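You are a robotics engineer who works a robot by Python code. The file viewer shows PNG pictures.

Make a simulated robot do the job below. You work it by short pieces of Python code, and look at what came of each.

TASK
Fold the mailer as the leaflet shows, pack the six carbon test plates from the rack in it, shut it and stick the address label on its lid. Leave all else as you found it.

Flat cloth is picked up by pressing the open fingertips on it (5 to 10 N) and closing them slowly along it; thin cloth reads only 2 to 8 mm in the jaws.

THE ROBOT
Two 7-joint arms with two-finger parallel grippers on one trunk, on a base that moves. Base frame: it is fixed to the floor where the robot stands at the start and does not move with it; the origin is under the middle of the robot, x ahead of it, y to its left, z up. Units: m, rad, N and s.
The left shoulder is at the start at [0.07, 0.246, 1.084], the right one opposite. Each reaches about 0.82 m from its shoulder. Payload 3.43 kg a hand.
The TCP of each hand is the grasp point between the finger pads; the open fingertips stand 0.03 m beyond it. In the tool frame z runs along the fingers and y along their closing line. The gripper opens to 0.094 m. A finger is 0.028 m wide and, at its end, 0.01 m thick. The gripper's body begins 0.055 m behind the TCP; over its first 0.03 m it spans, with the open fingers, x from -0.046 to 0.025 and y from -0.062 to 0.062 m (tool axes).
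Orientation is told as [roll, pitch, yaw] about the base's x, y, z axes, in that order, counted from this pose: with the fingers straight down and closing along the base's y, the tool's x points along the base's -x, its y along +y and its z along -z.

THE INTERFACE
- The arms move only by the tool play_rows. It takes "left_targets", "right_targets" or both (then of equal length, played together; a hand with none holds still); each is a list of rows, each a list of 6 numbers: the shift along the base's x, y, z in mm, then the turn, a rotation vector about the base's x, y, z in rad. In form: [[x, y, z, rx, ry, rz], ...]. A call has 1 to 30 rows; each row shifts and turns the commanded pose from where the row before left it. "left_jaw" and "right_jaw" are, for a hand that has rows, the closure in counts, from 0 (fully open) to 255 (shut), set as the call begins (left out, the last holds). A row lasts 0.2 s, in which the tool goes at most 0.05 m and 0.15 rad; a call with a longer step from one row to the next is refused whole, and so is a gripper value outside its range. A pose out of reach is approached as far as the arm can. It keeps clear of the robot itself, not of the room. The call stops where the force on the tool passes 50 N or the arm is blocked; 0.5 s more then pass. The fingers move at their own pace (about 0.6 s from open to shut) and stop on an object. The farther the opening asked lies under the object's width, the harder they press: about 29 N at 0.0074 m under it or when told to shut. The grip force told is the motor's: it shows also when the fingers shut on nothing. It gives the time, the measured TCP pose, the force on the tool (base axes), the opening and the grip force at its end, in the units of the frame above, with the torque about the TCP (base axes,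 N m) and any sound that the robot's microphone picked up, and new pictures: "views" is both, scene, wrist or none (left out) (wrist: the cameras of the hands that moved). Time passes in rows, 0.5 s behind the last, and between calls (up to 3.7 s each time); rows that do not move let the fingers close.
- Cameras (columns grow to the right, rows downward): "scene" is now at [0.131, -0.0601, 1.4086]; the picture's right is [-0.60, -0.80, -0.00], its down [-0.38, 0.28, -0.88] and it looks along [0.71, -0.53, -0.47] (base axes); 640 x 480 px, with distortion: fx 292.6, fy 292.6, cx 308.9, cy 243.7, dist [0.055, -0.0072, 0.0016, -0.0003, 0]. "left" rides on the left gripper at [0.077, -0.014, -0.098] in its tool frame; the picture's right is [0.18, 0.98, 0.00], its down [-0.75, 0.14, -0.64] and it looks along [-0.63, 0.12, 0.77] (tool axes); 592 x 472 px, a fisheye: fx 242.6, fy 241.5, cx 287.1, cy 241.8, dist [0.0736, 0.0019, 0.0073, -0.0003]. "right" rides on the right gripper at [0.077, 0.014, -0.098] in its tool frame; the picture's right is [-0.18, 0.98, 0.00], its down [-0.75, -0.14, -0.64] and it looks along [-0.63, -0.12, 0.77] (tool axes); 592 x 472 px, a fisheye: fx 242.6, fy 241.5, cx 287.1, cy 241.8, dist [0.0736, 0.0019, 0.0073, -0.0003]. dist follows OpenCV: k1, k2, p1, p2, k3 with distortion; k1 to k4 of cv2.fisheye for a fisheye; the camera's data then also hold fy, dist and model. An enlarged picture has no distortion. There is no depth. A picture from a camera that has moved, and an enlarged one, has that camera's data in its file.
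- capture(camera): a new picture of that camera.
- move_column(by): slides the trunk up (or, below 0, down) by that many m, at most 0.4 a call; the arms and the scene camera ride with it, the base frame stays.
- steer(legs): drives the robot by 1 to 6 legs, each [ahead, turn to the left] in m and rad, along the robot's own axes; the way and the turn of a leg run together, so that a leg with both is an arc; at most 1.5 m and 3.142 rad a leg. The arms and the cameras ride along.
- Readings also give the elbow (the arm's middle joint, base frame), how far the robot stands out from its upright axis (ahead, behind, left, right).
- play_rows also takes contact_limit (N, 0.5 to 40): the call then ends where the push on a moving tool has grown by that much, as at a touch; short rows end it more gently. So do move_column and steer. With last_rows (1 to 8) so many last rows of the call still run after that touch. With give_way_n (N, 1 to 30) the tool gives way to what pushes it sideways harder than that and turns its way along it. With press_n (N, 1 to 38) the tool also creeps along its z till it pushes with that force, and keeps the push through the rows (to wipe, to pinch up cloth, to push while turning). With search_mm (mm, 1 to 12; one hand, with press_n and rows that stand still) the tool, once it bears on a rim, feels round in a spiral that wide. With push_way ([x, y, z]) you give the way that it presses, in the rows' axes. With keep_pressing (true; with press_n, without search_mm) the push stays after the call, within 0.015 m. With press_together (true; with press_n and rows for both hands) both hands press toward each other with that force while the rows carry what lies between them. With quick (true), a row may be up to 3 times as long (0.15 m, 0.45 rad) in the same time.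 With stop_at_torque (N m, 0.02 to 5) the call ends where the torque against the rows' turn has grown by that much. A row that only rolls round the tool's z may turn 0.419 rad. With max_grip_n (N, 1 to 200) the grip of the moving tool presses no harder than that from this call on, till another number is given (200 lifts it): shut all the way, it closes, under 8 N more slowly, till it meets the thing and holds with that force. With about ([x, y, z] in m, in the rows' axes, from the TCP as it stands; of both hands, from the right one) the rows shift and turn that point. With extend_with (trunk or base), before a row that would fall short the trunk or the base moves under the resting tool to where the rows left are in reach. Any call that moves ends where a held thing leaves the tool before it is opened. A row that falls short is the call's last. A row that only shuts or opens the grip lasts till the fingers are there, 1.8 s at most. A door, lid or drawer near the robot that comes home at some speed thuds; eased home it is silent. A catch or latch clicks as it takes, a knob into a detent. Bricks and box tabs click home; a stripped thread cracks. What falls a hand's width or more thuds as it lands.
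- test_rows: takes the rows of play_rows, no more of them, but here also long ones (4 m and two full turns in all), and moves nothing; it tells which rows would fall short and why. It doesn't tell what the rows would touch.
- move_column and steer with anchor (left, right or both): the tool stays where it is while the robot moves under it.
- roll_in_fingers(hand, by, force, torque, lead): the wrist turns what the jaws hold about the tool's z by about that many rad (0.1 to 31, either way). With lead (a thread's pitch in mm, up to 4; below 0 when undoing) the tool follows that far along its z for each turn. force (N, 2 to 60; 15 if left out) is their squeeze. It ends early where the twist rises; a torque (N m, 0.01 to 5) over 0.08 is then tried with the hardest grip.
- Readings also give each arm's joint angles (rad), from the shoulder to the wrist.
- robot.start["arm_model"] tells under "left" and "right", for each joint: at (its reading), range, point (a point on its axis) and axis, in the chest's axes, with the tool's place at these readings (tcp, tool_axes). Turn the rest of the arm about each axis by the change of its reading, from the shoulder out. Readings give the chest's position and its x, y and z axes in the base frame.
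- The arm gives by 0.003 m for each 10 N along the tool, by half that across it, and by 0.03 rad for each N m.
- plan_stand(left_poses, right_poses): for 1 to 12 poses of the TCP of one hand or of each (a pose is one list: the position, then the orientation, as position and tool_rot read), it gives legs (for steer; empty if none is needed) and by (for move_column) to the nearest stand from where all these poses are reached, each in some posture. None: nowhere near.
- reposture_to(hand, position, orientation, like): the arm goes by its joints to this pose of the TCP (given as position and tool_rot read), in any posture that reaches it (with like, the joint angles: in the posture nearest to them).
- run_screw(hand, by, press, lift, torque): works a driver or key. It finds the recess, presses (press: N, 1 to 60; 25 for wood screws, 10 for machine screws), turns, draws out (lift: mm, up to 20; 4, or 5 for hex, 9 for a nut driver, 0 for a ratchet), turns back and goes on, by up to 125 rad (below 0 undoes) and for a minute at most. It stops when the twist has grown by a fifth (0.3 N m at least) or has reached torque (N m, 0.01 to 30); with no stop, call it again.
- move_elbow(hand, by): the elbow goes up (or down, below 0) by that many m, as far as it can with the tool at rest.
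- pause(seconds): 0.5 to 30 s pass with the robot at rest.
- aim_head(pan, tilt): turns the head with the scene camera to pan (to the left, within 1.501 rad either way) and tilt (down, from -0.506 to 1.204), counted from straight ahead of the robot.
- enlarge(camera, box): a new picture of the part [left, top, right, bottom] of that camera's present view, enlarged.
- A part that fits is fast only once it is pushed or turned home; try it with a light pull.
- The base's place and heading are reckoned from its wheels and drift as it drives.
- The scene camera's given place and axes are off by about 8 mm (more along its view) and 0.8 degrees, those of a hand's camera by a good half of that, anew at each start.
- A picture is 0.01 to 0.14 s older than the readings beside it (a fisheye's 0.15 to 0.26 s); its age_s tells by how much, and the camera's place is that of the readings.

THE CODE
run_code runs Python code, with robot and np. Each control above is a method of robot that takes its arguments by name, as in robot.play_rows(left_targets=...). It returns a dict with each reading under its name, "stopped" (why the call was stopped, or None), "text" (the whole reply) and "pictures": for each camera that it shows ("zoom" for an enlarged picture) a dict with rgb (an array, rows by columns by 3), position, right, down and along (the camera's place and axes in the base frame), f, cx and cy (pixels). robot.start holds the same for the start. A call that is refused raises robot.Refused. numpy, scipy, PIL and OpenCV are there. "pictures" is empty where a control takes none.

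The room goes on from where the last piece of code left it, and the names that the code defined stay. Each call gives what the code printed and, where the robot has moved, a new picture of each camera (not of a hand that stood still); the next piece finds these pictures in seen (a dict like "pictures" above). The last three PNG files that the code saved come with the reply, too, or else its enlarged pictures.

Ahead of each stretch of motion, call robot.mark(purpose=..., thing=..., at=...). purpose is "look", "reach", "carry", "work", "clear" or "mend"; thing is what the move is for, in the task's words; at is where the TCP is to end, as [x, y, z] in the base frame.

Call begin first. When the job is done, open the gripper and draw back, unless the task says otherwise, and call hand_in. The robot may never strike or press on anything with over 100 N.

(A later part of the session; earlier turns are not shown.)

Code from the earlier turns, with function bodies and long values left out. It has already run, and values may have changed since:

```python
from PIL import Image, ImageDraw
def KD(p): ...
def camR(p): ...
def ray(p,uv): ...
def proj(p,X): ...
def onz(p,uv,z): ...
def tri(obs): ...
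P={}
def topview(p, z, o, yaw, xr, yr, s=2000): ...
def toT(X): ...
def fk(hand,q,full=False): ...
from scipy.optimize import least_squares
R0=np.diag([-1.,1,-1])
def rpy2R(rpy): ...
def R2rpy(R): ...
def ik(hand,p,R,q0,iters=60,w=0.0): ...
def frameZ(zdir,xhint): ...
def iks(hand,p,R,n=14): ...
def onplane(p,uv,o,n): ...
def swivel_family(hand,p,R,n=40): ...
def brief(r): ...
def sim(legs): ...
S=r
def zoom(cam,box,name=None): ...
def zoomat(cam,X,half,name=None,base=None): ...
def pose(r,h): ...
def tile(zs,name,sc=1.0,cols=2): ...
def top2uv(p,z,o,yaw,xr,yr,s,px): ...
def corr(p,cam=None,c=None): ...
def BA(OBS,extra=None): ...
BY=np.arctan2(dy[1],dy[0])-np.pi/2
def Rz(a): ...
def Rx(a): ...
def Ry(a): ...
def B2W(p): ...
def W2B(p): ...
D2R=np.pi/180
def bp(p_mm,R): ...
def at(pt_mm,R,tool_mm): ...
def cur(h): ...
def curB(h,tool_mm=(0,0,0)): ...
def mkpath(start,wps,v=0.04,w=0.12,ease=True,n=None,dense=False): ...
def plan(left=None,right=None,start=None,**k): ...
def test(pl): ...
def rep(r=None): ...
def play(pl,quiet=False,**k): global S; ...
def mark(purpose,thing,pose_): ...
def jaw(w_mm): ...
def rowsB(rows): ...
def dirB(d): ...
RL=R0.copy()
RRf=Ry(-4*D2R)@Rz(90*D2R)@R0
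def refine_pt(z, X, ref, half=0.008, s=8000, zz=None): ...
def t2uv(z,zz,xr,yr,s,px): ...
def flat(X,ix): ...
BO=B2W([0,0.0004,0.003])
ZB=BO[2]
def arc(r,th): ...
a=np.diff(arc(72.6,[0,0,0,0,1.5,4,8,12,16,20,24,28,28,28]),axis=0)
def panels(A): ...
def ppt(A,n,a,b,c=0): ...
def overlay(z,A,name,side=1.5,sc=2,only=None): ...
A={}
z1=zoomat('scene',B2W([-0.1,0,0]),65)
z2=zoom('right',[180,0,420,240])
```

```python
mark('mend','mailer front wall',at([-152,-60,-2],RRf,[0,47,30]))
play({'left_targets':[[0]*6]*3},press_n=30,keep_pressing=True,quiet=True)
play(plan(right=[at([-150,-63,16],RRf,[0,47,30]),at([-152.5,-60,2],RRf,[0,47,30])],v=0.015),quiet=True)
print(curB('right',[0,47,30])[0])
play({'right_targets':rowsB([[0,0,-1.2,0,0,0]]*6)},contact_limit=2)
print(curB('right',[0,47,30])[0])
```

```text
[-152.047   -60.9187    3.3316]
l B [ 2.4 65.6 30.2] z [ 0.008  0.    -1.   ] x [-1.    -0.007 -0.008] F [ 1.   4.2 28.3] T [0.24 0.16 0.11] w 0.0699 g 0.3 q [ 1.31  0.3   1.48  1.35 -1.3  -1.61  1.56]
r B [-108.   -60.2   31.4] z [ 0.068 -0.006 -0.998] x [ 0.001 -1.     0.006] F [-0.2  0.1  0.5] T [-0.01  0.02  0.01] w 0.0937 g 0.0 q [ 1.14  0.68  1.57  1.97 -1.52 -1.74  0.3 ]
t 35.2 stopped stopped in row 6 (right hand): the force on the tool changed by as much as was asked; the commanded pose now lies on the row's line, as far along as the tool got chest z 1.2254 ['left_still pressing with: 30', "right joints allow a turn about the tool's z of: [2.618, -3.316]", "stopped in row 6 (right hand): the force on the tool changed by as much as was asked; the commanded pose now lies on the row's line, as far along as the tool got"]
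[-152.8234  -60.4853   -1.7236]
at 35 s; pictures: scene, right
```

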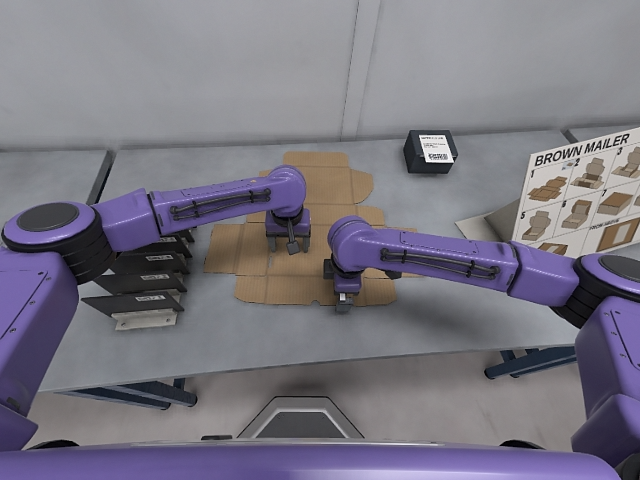

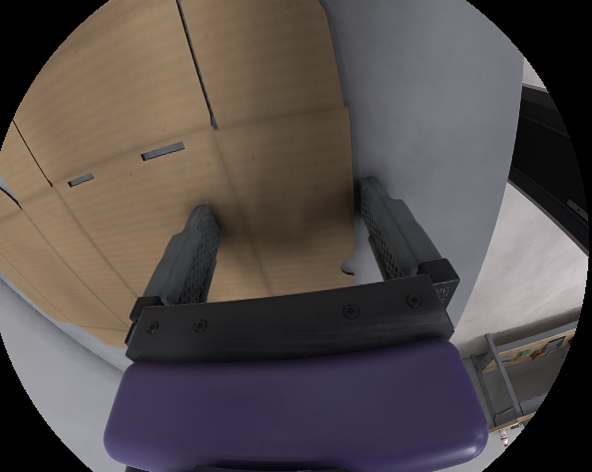

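```python
def tipB(h,sg,x=0):
    return curB(h,[x,sg*S[h+'_width']*500,30])[0]
def mf(h):
    k=h+'_mean force'
    return np.round(np.array(S[k] if k in S else S[h+'_wrist_force'])@Rz(BY),2)
mark('work','mailer front wall',at([-149,-60,-2],RRf,[0,47,30]))
play({'right_targets':[[0]*6]*4},right_jaw=255,max_grip_n=4)
print(tipB('right',1),mf('right'))
z=zoomat('right',B2W([-0.145,-0.06,0.0]),45)
```

```text
l B [ 2.4 65.5 30.2] z [ 0.008  0.    -1.   ] x [-1.    -0.007 -0.008] F [ 2.4  4.2 29.7] T [0.16 0.17 0.23] w 0.0699 g 0.1 q [ 1.31  0.3   1.48  1.35 -1.3  -1.61  1.55]
r B [-110.7  -60.3   31.5] z [ 0.059 -0.002 -0.998] x [ 0.002 -1.     0.002] F [-6.  -1.8 -0.1] T [-0.09  0.22  0.05] w 0.0785 g 3.1 q [ 1.14  0.68  1.57  1.97 -1.52 -1.73  0.3 ]
t 40.9 stopped None chest z 1.2259 ['left_mean force: [3.4, 3.08, 29.45]', 'left_still pressing with: 30', 'right_mean force: [-4.05, 0.94, -0.26]', "right joints allow a turn about the tool's z of: [2.618, -3.316]"]
[-148.1144  -60.4034   -0.7621] [-4.08 -0.8  -0.26]
at 42 s; pictures: scene, right, 085_zoom.png
```

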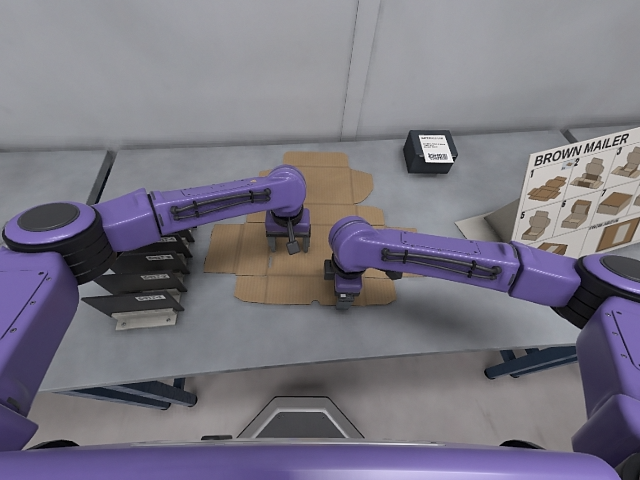

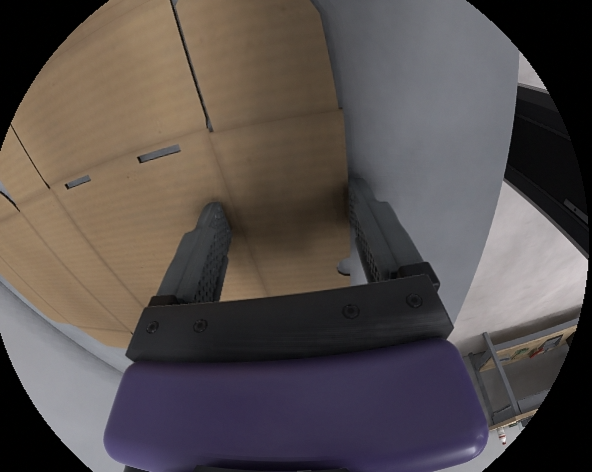

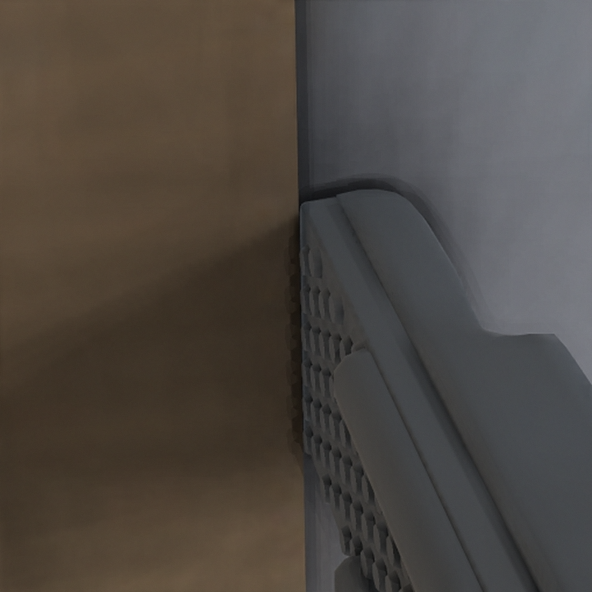

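```python
play({'right_targets':rowsB([[0,0,1.5,0,0,0],[0.1,0,2,0,0,0],[0.2,0,2,0,0,0]]+[[0]*6]*3)})
print(tipB('right',1),mf('right'))
A={'F':0}
z2=zoom('right',[230,0,430,200]); overlay(z2,A,'b.png')
```

```text
l B [ 2.4 65.5 30.2] z [ 0.008  0.    -1.   ] x [-1.    -0.007 -0.008] F [ 1.1  3.9 29.9] T [0.21 0.15 0.27] w 0.0699 g 0.4 q [ 1.31  0.3   1.48  1.35 -1.3  -1.61  1.55]
r B [-111.8  -60.8   35.6] z [ 0.059 -0.002 -0.998] x [ 0.002 -1.     0.002] F [-6.3 -1.  -1.1] T [-0.05  0.14  0.06] w 0.0785 g 2.9 q [ 1.15  0.68  1.57  1.98 -1.5  -1.74  0.3 ]
t 44.8 stopped None chest z 1.2259 ['left_mean force: [3.6, 3.22, 30.15]', 'left_still pressing with: 30', 'right_mean force: [-5.45, 1.12, -1.04]', "right joints allow a turn about the tool's z of: [2.618, -3.316]"]
[-149.1677  -60.9871    3.3379] [-5.43 -1.22 -1.04]
at 45 s; pictures: scene, right, b.png
```

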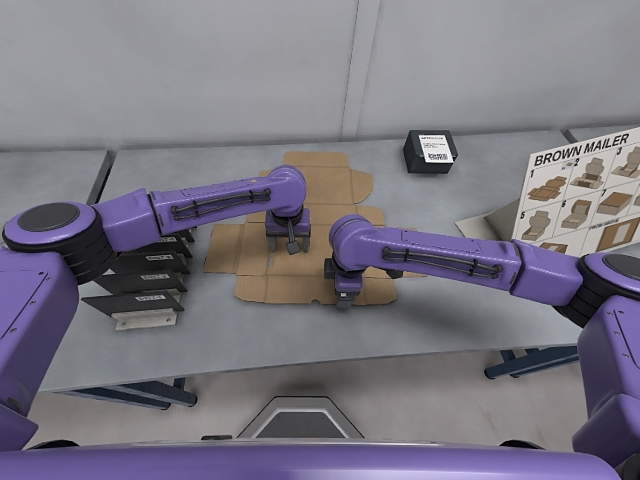

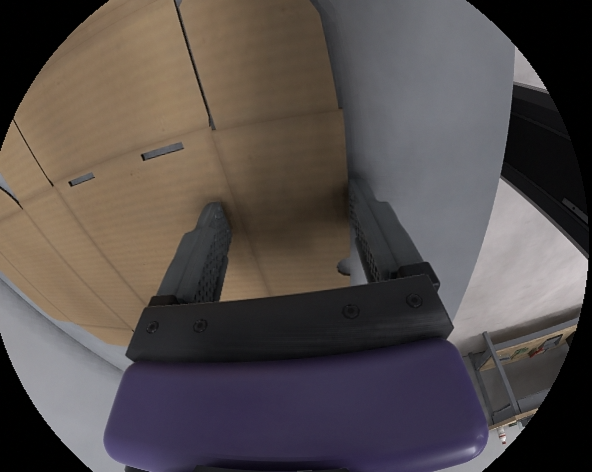

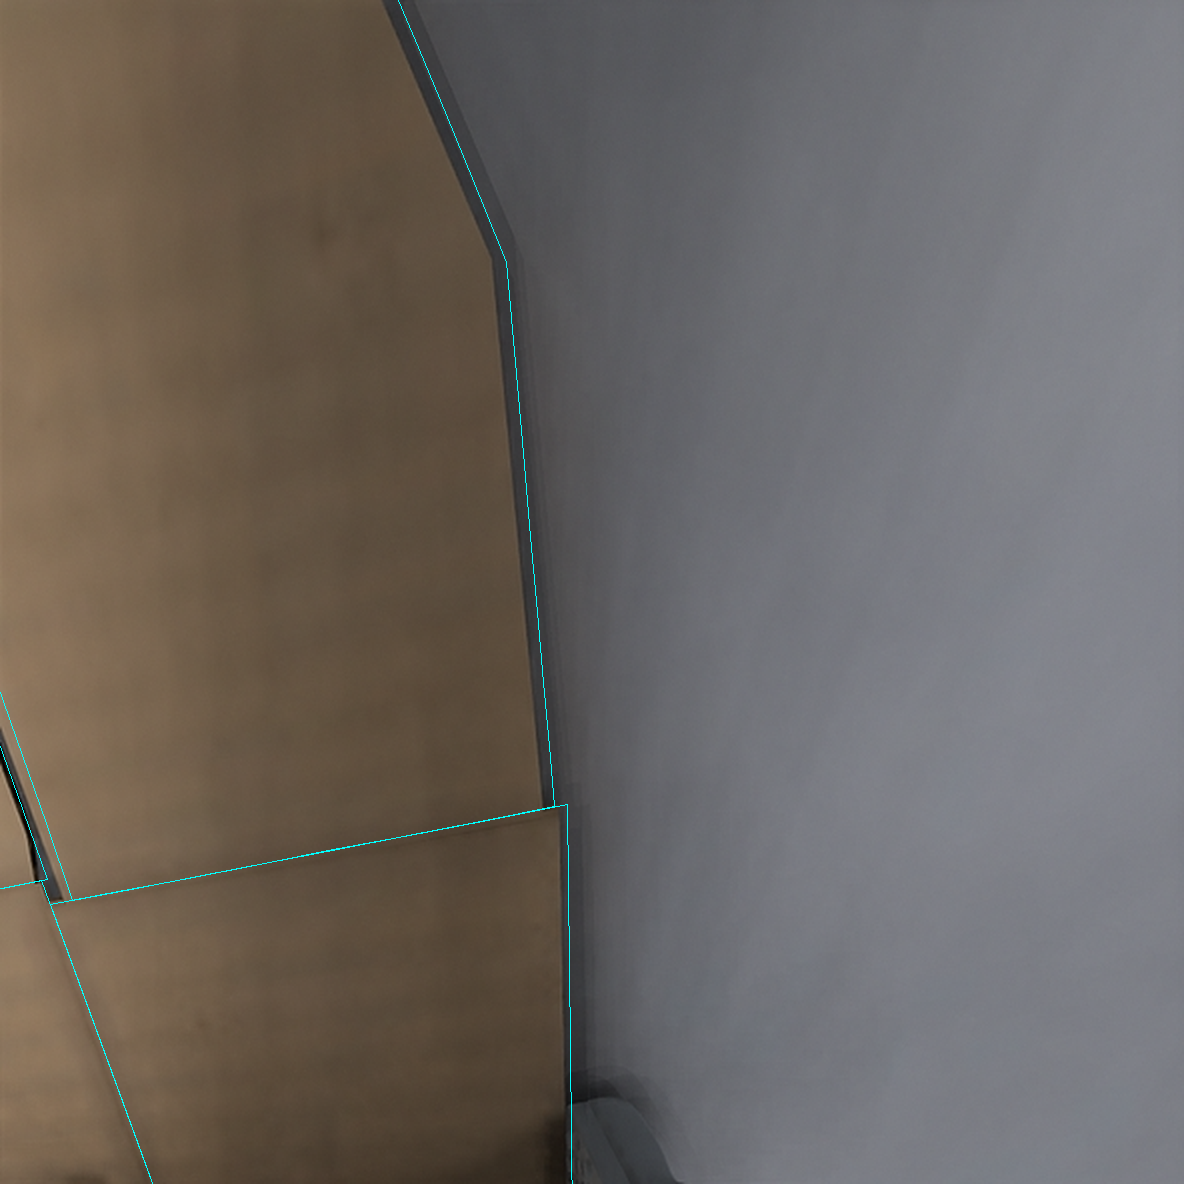

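```python
a=np.diff(arc(72.6,[3.3,5,8,11,14,17,20,20,20,20]),axis=0)
play({'right_targets':rowsB([[d[0],0,d[1],0,0,0] for d in a])})
print(tipB('right',1),mf('right'))
A={'F':20}
z2=zoom('right',[200,0,440,240]); overlay(z2,A,'b.png',sc=1)
```

```text
l B [ 2.6 65.5 30.2] z [ 0.008  0.    -1.   ] x [-1.    -0.007 -0.008] F [ 1.4  3.8 31.6] T [0.19 0.16 0.23] w 0.0699 g 0.3 q [ 1.31  0.3   1.48  1.35 -1.3  -1.61  1.56]
r B [-103.8  -59.7   56.8] z [ 0.071 -0.004 -0.997] x [ 0.003 -1.     0.004] F [-0.5  0.2  0.1] T [-0.03 -0.01  0.  ] w 0.0508 g 0.0 q [ 1.2   0.69  1.57  2.   -1.45 -1.76  0.32]
t 49.8 stopped None chest z 1.2262 ['left_mean force: [2.67, 3.59, 31.12]', 'left_still pressing with: 30', 'right_mean force: [-0.1, -0.09, 0.19]', "right joints allow a turn about the tool's z of: [2.618, -3.316]"]
[-127.0378  -59.8899   25.074 ] [-0.05 -0.12  0.19]
at 50 s; pictures: scene, right, b.png
```

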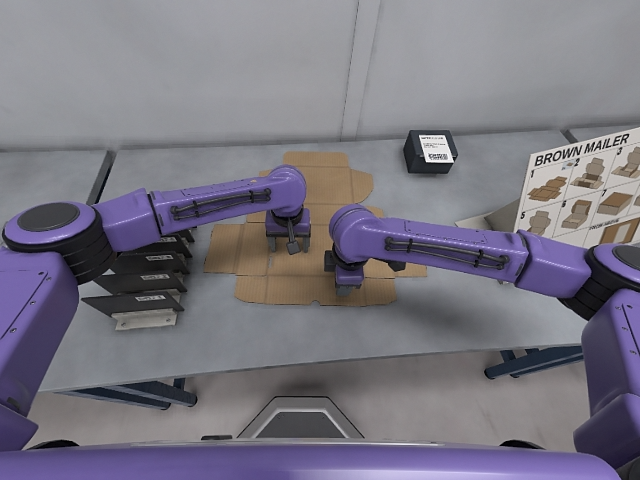

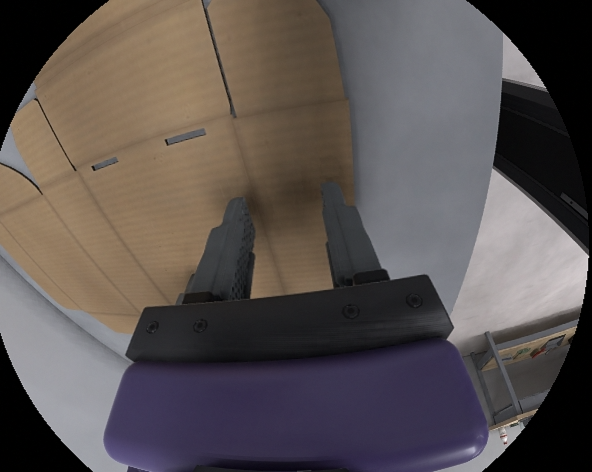

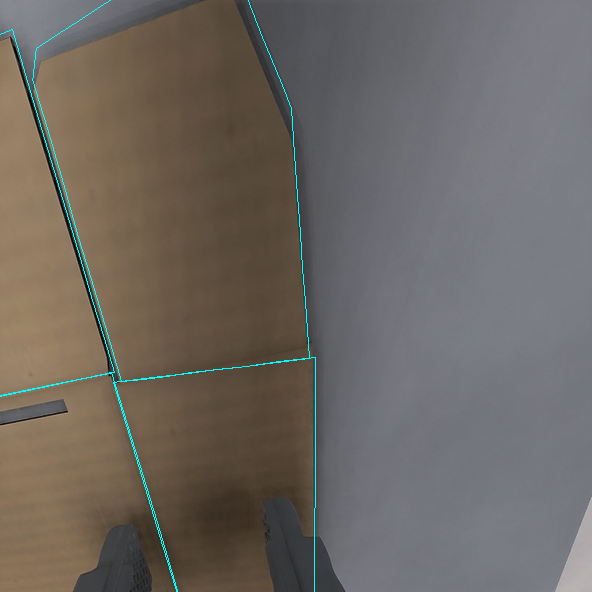

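```python
def multi(z,As,name,only,sc=2,side=1.5):
    zc=corr(z); im=Image.fromarray(z['rgb']).resize((z['rgb'].shape[1]*sc,z['rgb'].shape[0]*sc),Image.LANCZOS); d=ImageDraw.Draw(im)
    for A_,col in zip(As,[(0,255,255),(255,0,0),(0,255,0),(255,255,0),(255,0,255)]):
        for n,(M,pts) in panels(A_).items():
            if n not in only: continue
            q=pts.copy(); q[:,2]=side; X=(q@M.T)[:,:3]; X=np.r_[X,X[:1]]
            X=np.concatenate([np.linspace(X[i],X[i+1],8) for i in range(len(X)-1)]); Xw=B2W(X/1000)
            ok=((Xw-zc['position'])@zc['along'])>0.01; uv=(proj(zc,Xw)+0.5)*sc
            for i in range(len(uv)-1):
                if ok[i] and ok[i+1]: d.line([tuple(uv[i]),tuple(uv[i+1])],fill=col,width=1)
    im.save(name)
z1=zoomat('scene',B2W([-0.11,0.13,0]),40); multi(z1,[{'F':0},{'F':10}],'a.png',('F','efl','base','ol'))
z2=zoom('left',[300,0,560,200]); multi(z2,[{'F':0},{'F':10}],'b.png',('F','efl','base','ol'))
```

```text
at 53 s; pictures: a.png, b.png
```

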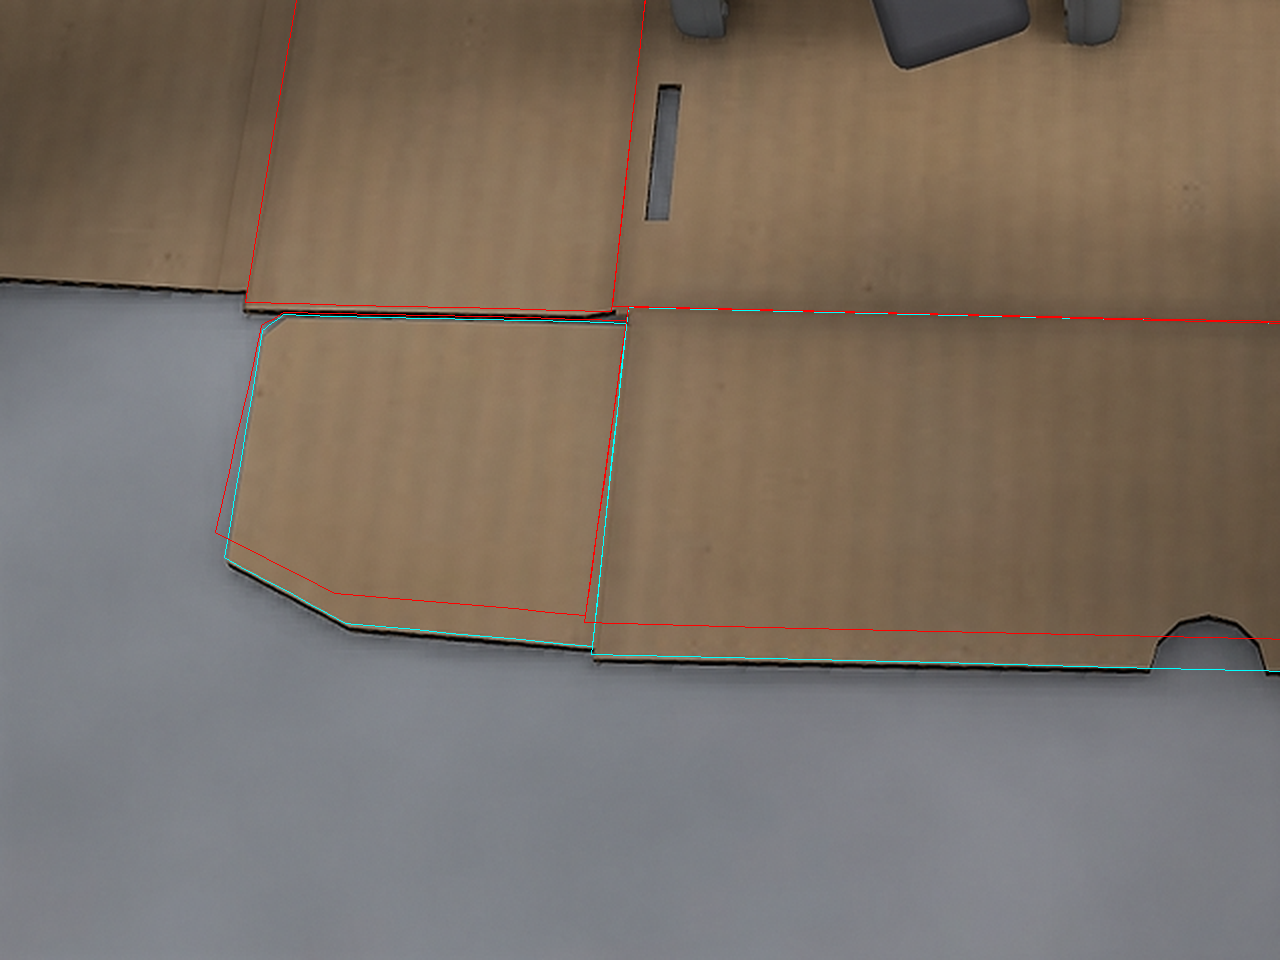

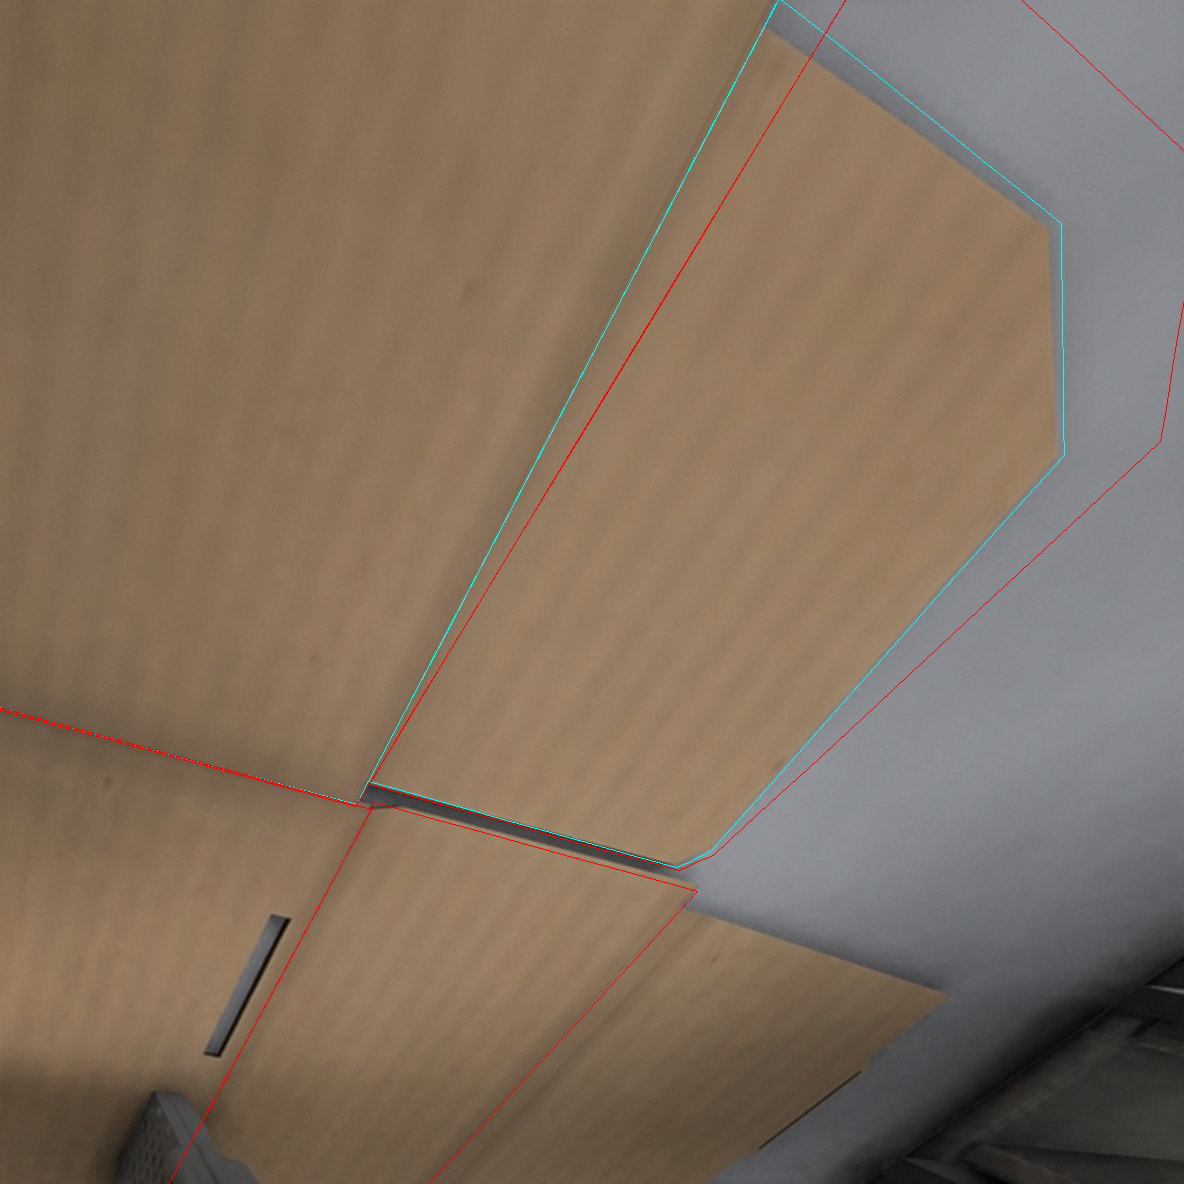

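```python
S=robot.pause(seconds=0.5); rep()
RRf=Ry(-3.5*D2R)@Rz(90*D2R)@R0
mark('mend','mailer front wall',at([-153,-45,-2],RRf,[0,47,30]))
pl=plan(right=[at([-152,-52,22],RRf,[0,47,30]),at([-153,-45,1.5],RRf,[0,47,30])],v=0.012); 
play(pl,right_jaw=0,max_grip_n=200,quiet=True); print(tipB('right',1),S['right_width'])
play({'right_targets':rowsB([[0,0,-1.2,0,0,0]]*6)},contact_limit=2)
print(tipB('right',1),tipB('right',-1))
```

```text
l B [ 2.6 65.5 30.2] z [ 0.008  0.    -1.   ] x [-1.    -0.007 -0.008] F [ 0.3  5.  31.4] T [0.2  0.19 0.22] w 0.0699 g 0.2 q [ 1.31  0.3   1.48  1.35 -1.3  -1.62  1.56]
r B [-103.8  -60.    57. ] z [ 0.069 -0.005 -0.998] x [-0.001 -1.     0.005] F [ 0.  -0.1  0.3] T [-0.02 -0.02  0.  ] w 0.0001 g 0.1 q [ 1.2   0.69  1.58  2.   -1.44 -1.78  0.32]
t 53.1 stopped None chest z 1.2251 ['left_mean force: [2.75, 3.39, 31.3]', 'left_still pressing with: 30', 'right_mean force: [-0.27, -0.02, 0.26]']
[-153.7445  -45.4746    1.7556] 0.094
l B [ 2.6 65.5 30.2] z [ 0.008  0.    -1.   ] x [-1.    -0.007 -0.008] F [ 0.3  4.1 31.2] T [0.19 0.18 0.23] w 0.0699 g 0.5 q [ 1.31  0.3   1.48  1.35 -1.3  -1.61  1.56]
r B [-108.4  -46.7   30.4] z [ 0.064  0.    -0.998] x [ 0.003 -1.     0.   ] F [-0.1  0.1  0.4] T [-0.03 -0.01 -0.03] w 0.094 g 0.1 q [ 1.14  0.63  1.56  1.94 -1.52 -1.74  0.32]
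t 56.1 stopped stopped in row 5 (right hand): the force on the tool changed by as much as was asked; the commanded pose now lies on the row's line, as far along as the tool got chest z 1.2265 ['left_still pressing with: 30', "right joints allow a turn about the tool's z of: [2.618, -3.316]", "stopped in row 5 (right hand): the force on the tool changed by as much as was asked; the commanded pose now lies on the row's line, as far along as the tool got"]
[-153.4343  -46.8848   -2.5445] [-59.6272 -46.5982   3.4674]
at 56 s; pictures: scene, right
```

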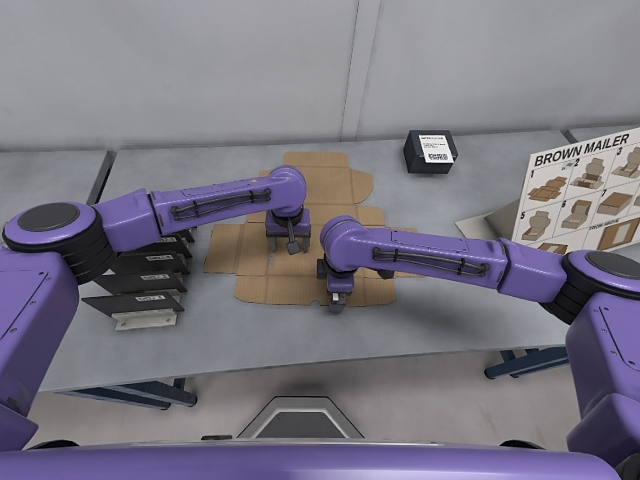

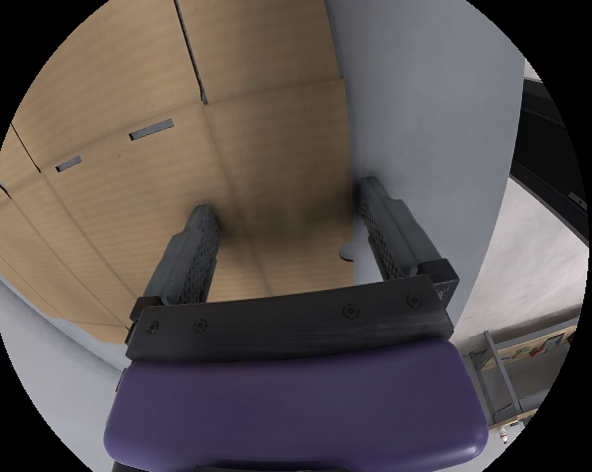

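```python
mark('work','mailer front wall',at([-139,-45,34],RRf,[0,47,30]))
play({'right_targets':rowsB([[2,0,-1.2,0,0,0],[3.5,0,0,0,0,0],[3,0,0,0,0,0]])},quiet=True)
print(tipB('right',1),mf('right'))
N=-mf('right')[0]
if N<9:
    play({'right_targets':rowsB([[(10.5-N)/3,0,0,0,0,0]])},quiet=True); print(tipB('right',1),mf('right'))
a=np.diff(arc(72.6,[0,5,13,22,30]),axis=0)
play({'right_targets':rowsB([[d[0],0,d[1]+(1.2 if i==0 else 0),0,0,0] for i,d in enumerate(a)])},quiet=True,views='both')
print(tipB('right',1),mf('right')); V1=S['pictures']
if mf('right')[0]<-3:
    a=np.diff(arc(72.6,[30,38,47,55]),axis=0)
    play({'right_targets':rowsB([[d[0],0,d[1],0,0,0] for d in a]+[[0]*6]*2)},quiet=True); print(tipB('right',1),mf('right'))
rep()
```

```text
[-147.6812  -46.5523   -1.904 ] [-6.22 -2.25  4.4 ]
[-147.4577  -46.5614   -2.004 ] [-8.39 -1.58  2.4 ]
[-134.3266  -43.0514   35.0068] [0.91 0.41 0.6 ]
l B [ 0.7 64.8 30.6] z [ 0.008  0.    -1.   ] x [-1.    -0.007 -0.008] F [ 0.9  3.1 30.7] T [0.2  0.16 0.23] w 0.0698 g 0.3 q [ 1.31  0.3   1.48  1.35 -1.3  -1.61  1.56]
r B [-89.4 -43.   67.9] z [ 0.063  0.    -0.998] x [ 0.001 -1.     0.   ] F [0.9 0.4 0.6] T [ 0.01  0.   -0.01] w 0.0938 g 0.1 q [ 1.22  0.62  1.6   1.92 -1.4  -1.79  0.31]
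t 59.6 stopped None chest z 1.227 ['left_still pressing with: 30', "right joints allow a turn about the tool's z of: [2.793, -3.316]"]
at 60 s; pictures: scene, right
```

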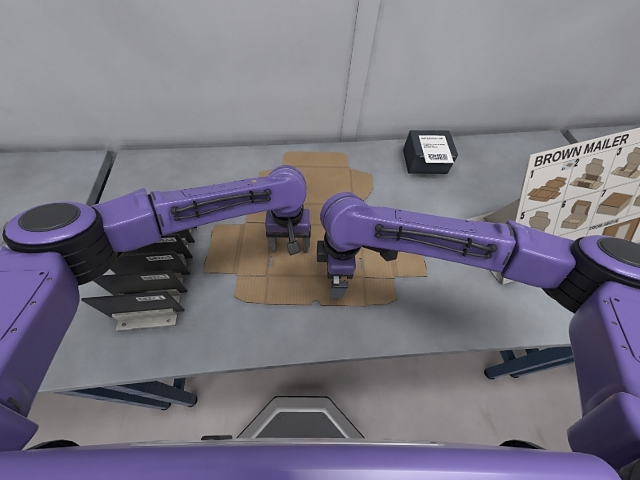

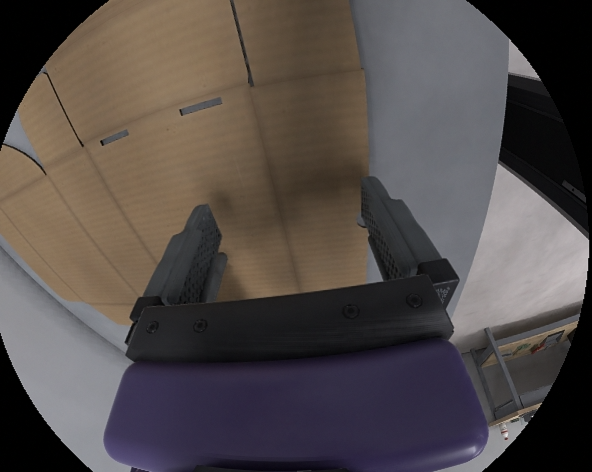

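```python
z1=zoomat('scene',B2W([-0.09,0.0,0]),60); multi(z1,[{'F':0},{'F':10}],'a.png',('F','efl','efr','base','ol'))
```

```text
at 60 s; pictures: a.png
```

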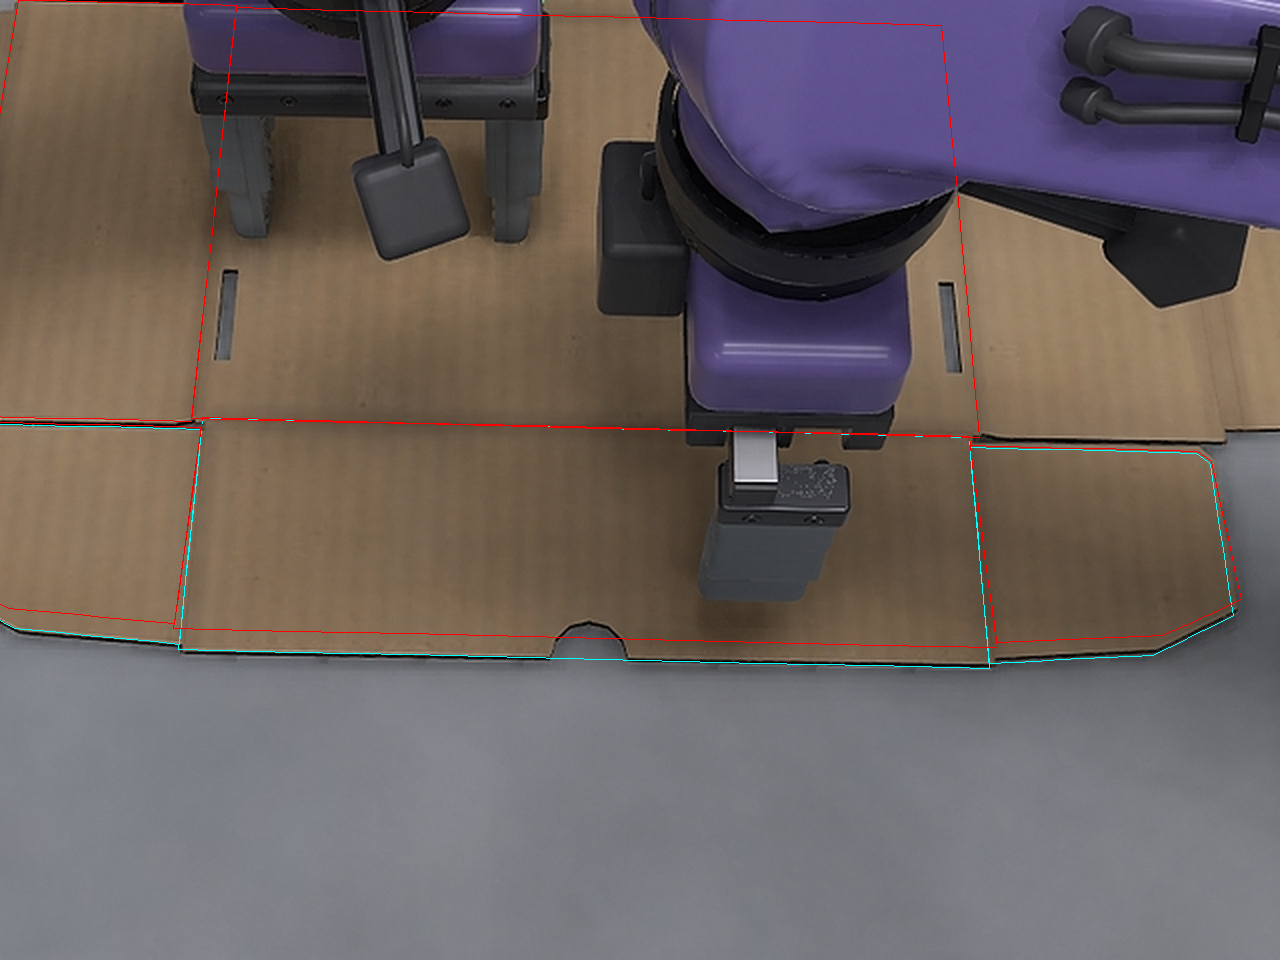

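```python
zt=zoom('scene',[200,290,440,400]); 
im=topview(corr(zt),ZB-0.003,BO,BY,(-0.32,-0.12),(-0.25,0.25),2000); Image.fromarray(im).save('a.png')
RR20=Ry(-22*D2R)@Rz(90*D2R)@R0
for drag in (135,):
  for yy in (-70,-90):
    pl=plan(left=[at([2-drag,65,0],RL,[0,0,30])],right=[at([-149-drag-8,yy,40],RR20,[0,47,30]),at([-149-drag-8,yy,-20],RR20,[0,47,30])]); test(pl)
```

```text
TEST 8 rows: right hand would fall short: row 4, 5, 6 (row 4: joint 4 at its end (1 is at the shoulder); short by 0.008 m and 0.017 rad; another posture of the arm reaches the last pose; with extend_with the robot looks for a place from which the rows are in reach)
TEST 8 rows: right hand would fall short: row 4, 5, 6 (row 4: joint 4 at its end (1 is at the shoulder); short by 0.017 m and 0.035 rad; the last pose is in reach with the trunk moved by -0.4 m; with extend_with the robot looks for a place from which the rows are in reach)
at 60 s; pictures: scene, a.png
```

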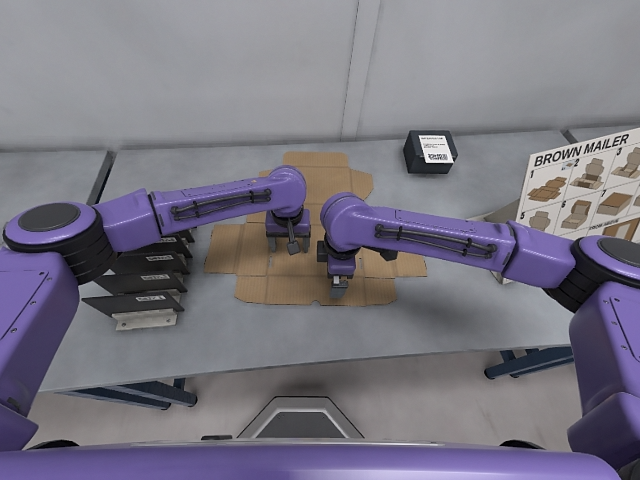

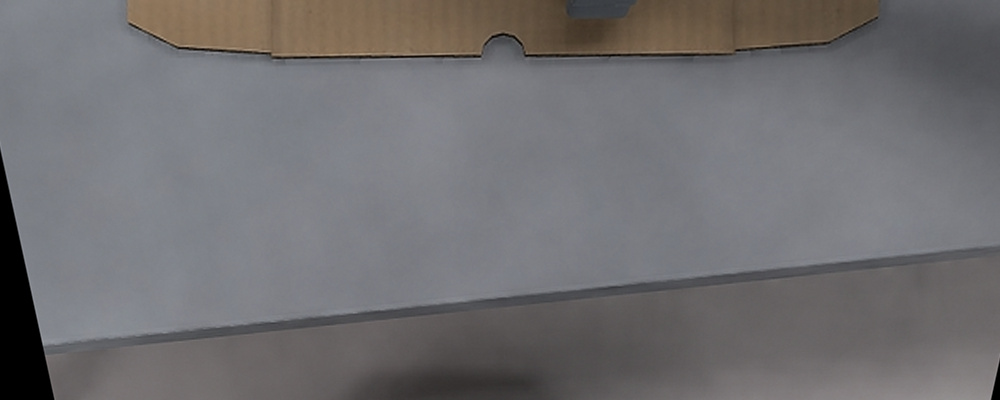

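```python
tile([P['l4rack'],P['s4rack']],'a.png',1.5)
```

```text
at 60 s; pictures: a.png
```

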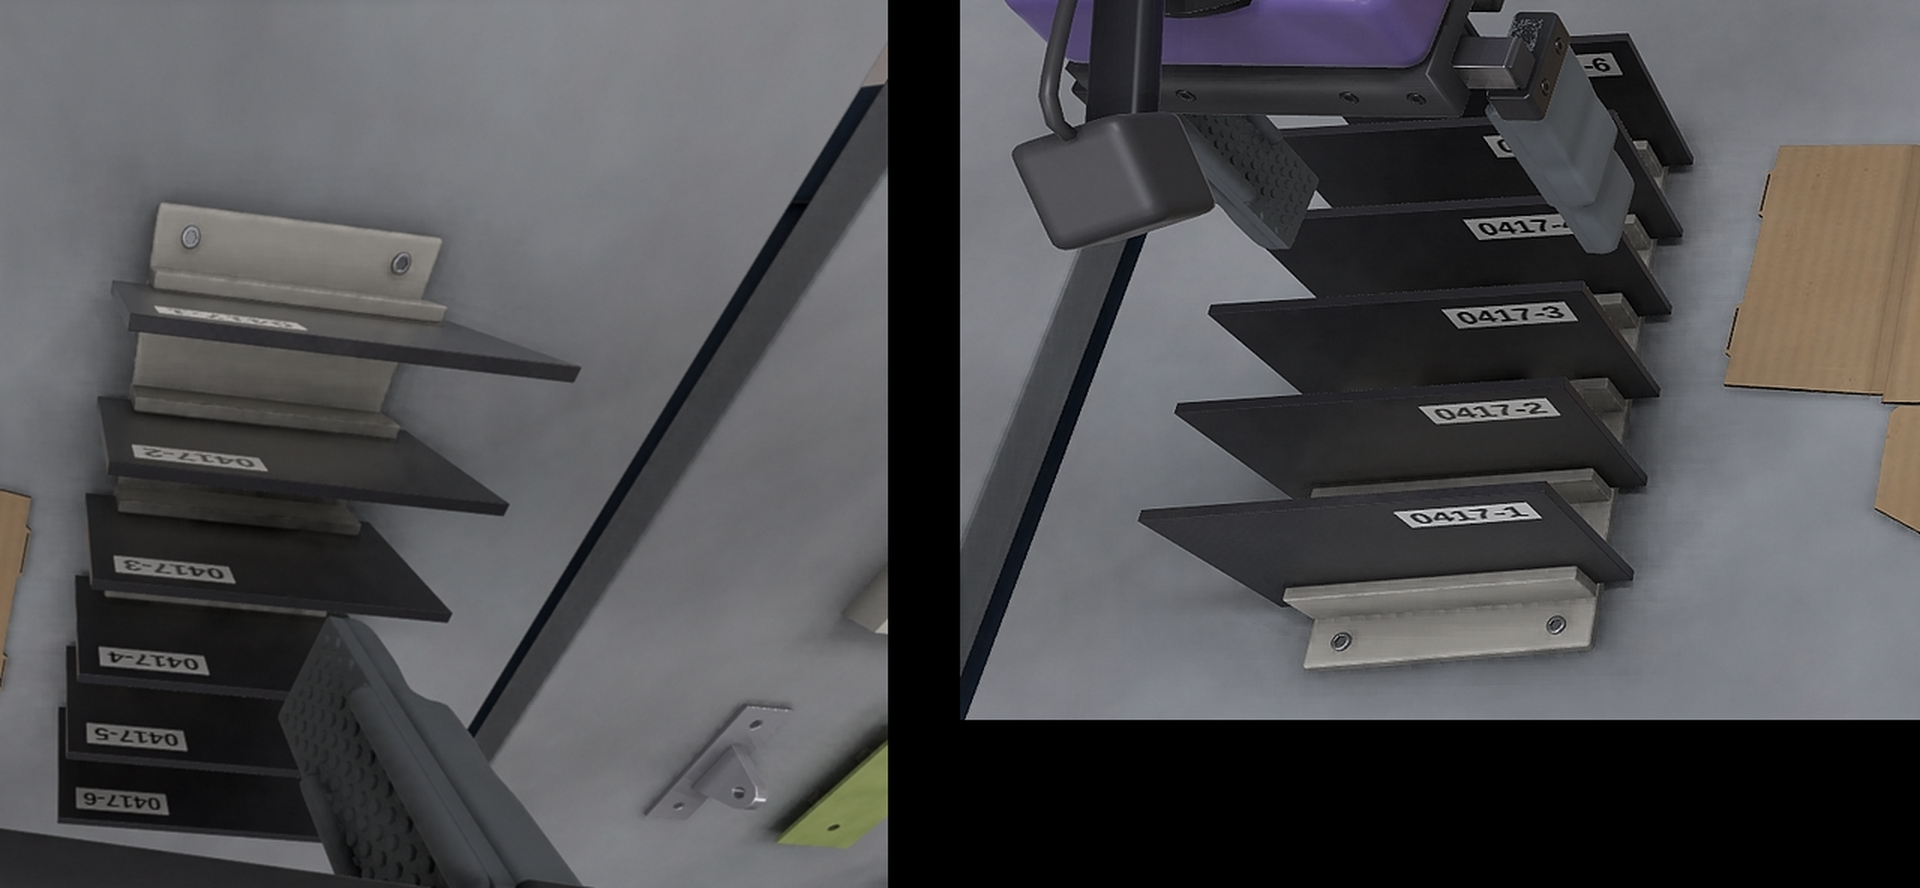

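```python
Lr,Sr=corr(P['l4rack']),corr(P['s4rack'])
def tb(*obs):
    X,e=tri(list(obs)); return np.round(W2B(X)*1000,1),np.round(np.array(e)*1000,1)
RK={}
for n,a,b in [('1 top right near',(130,316),(1547,493)),('1 top right far',(129,330),(1546,482)),('1 top left near',(580,367),(1138,519)),('1 top left far',(575,381),(1142,511)),('1 bot right',(112,282),(1633,579)),
 ('2 top right near',(108,461),(1566,387)),('2 top left near',(509,503),(1174,412)),('2 bot right',(98,397),(1647,485)),('3 top right',(91,574),(1584,290)),('3 top left',(452,613),(1209,311)),('3 bot right',(86,494),(1659,394)),('6 top right',(62,817),(1627,41)),('6 bot right',(58,708),(1693,163)),('base near right',(161,203),(1592,646)),('base near left',(442,238),(1304,667)),('fin top right',(155,277),(1577,579))]:
    X,e=tb((Lr,(a[0]/1.5,a[1]/1.5)),(Sr,((b[0]-960)/1.5,b[1]/1.5))); RK[n]=B2W(X/1000); print(n,X,e)
```

```text
1 top right near [-169.4  287.   100.1] [0. 0.]
1 top right far [-165.9  287.4  102.5] [0. 0.]
1 top left near [-186.2  433.2  106.6] [0.1 0.1]
1 top left far [-182.   435.5  104.1] [0.6 0.6]
1 bot right [-169.5  286.8    3. ] [0.1 0.1]
2 top right near [-125.   291.   101.9] [0.2 0.2]
2 top left near [-142.3  437.4  107.2] [0.2 0.2]
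2 bot right [-124.4  291.9    1.3] [0.1 0.1]
3 top right [-81.3 295.  103. ] [0.8 0.8]
3 top left [-99.  439.4 110.7] [0.6 0.6]
3 bot right [-79.2 296.6   2.9] [0.4 0.4]
6 top right [ 58.9 313.4  97.4] [0.7 0.7]
6 bot right [ 56.4 310.7   1.9] [0.5 0.5]
base near right [-198.6  299.6   -1.5] [0.7 0.7]
base near left [-211.6  416.3    3.9] [0.4 0.4]
fin top right [-176.4  302.1   22.5] [0.3 0.3]
at 60 s; pictures: none, as the robot has not moved
```

```python
RR15=Ry(-15*D2R)@Rz(90*D2R)@R0
p1=at([-190,-122,35],RR15,[0,47,30]); mark('mend','mailer front wall',p1)
play(plan(right=[p1],v=0.035),quiet=True)
pL=at([-28,10,0],RL,[0,0,30]); mark('carry','mailer, to the table edge',pL)
d=np.array([-30,-55,0.]); wt=np.array([0,0,0.4,0.9,1,1,1,0.9,0.4]); 
play({'left_targets':rowsB([np.r_[d*w/wt.sum(),0,0,0] for w in wt])},press_n=12,keep_pressing=True)
z1=zoomat('scene',B2W([-0.05,-0.05,0]),90)
```

```text
l B [-26.4  12.1  30.5] z [ 0.002  0.003 -1.   ] x [-1.     0.    -0.002] F [2.6 2.3 6.9] T [-0.11  0.12  0.01] w 0.0697 g 0.0 q [ 1.34  0.18  1.42  1.35 -1.29 -1.59  1.67]
r B [-150.3 -126.2   73.7] z [ 0.255  0.002 -0.967] x [ 0.004 -1.    -0.001] F [ 0.1 -0.2  0.6] T [-0.   -0.02  0.02] w 0.0938 g 0.0 q [ 1.14  1.02  1.57  2.38 -1.72 -1.72  0.37]
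t 63.4 stopped None chest z 1.2274 ['left_still pressing with: 12', "left joints allow a turn about the tool's z of: [4.712, -1.396]"]
at 63 s; pictures: scene, right, left, 113_zoom.png
```

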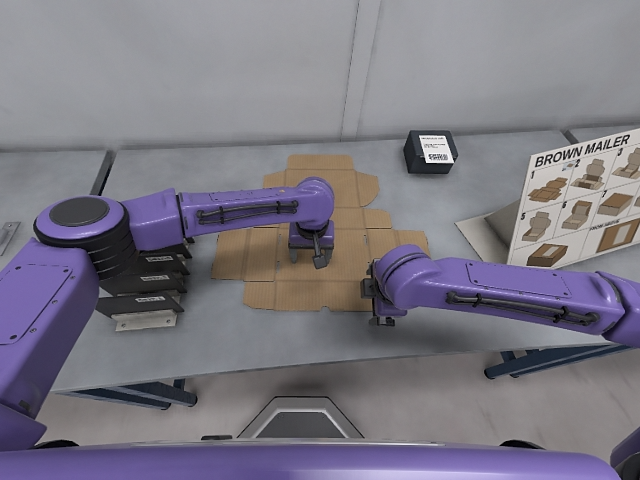

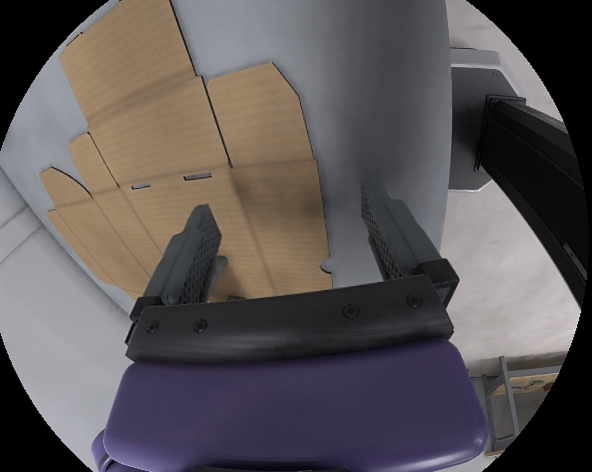

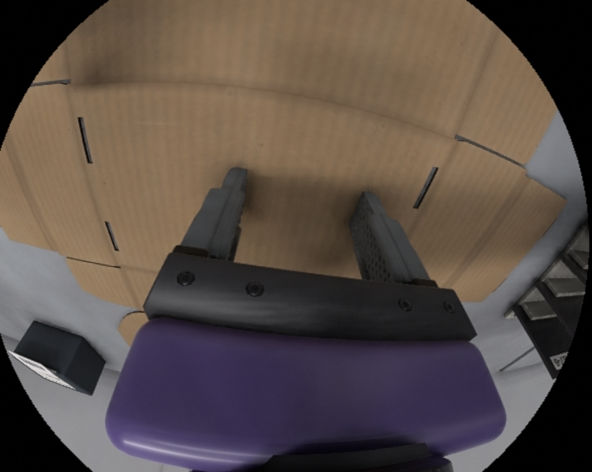

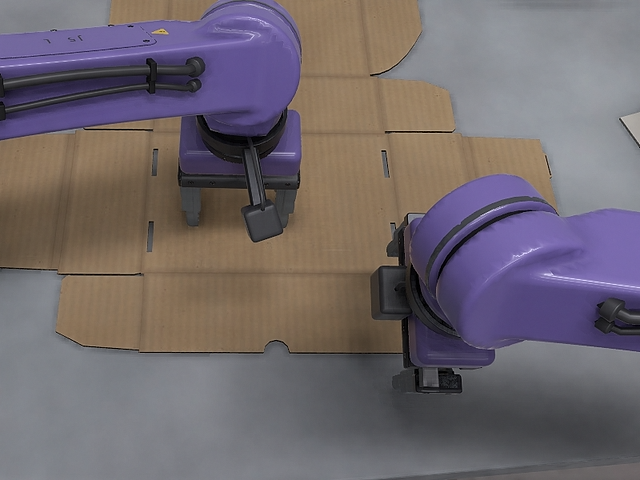

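```python
from scipy import ndimage as ndi
def slots(z,zz=None,s=2000,show=None):
    zz=ZB if zz is None else zz
    im=topview(corr(z),zz,BO,BY,(-0.25,0.25),(-0.25,0.25),s).astype(np.float32)
    br=(im[...,0]-im[...,2])/(im.sum(2)+20)
    m=br<0.06; lab,n=ndi.label(m); out=[]
    for i,sl in enumerate(ndi.find_objects(lab)):
        mm=lab[sl]==i+1; a=mm.sum()/s/s*1e6
        if 90<a<260:
            yy,xx=np.nonzero(mm); c=np.cov(np.c_[yy,xx].T); ev=np.linalg.eigvalsh(c); L=np.sqrt(12*ev[1])/s*1000
            if 27<L<36: out.append((250-(yy.mean()+sl[0].start)/s*1000,250-(xx.mean()+sl[1].start)/s*1000))
    if show: Image.fromarray(im.astype(np.uint8)).save(show)
    return np.array(out)
SL=np.array([(40.6,111.6),(-40.6,111.6),(40.6,-111.6),(-40.6,-111.6)])
def fitbase(pts,guess=(0,0),apply=True):
    global BO,BY
    m=np.array([SL[np.argmin(np.linalg.norm(SL+guess-p,axis=1))] for p in pts])
    f=lambda v:(m@Rz(v[2])[:2,:2].T+v[:2]-pts).ravel()
    s=least_squares(f,[guess[0],guess[1],0]); print('shift',s.x[:2],'turn deg',s.x[2]/D2R,'res',np.round(s.fun,1))
    if apply: BO=B2W([s.x[0]/1000,s.x[1]/1000,0]); BY=BY+s.x[2]
sl=slots(z1); print(sl)
EDGE=B2W(np.array([[-268.5,0,-3],[-242.5,-250,-3]])/1000)
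fitbase(sl,(-12,-25)); rep(); print(W2B(EDGE)*1000)
```

```text
[[  31.8867 -129.9523]
 [  27.7801   92.832 ]
 [ -53.8722   91.1442]]
shift [-10.859 -19.454] turn deg 1.1399737866337372 res [ 0.1 -0.3 -0.3  0.1  0.2  0.2]
l B [-14.9  31.9  30.5] z [ 0.002  0.003 -1.   ] x [-1.     0.02  -0.002] F [2.6 2.2 6.9] T [-0.1   0.12  0.01] w 0.0697 g 0.0 q [ 1.34  0.18  1.42  1.35 -1.29 -1.59  1.67]
r B [-141.6 -104.    73.7] z [ 0.255 -0.003 -0.967] x [-0.016 -1.    -0.001] F [ 0.1 -0.2  0.6] T [-0.   -0.02  0.02] w 0.0938 g 0.0 q [ 1.14  1.02  1.57  2.38 -1.72 -1.72  0.37]
t 63.4 stopped None chest z 1.2274 ['left_still pressing with: 12', "left joints allow a turn about the tool's z of: [4.712, -1.396]"]
[[-257.2029   24.5759   -3.    ]
 [-236.1818 -225.8919   -3.    ]]
at 63 s; pictures: none, as the robot has not moved
```

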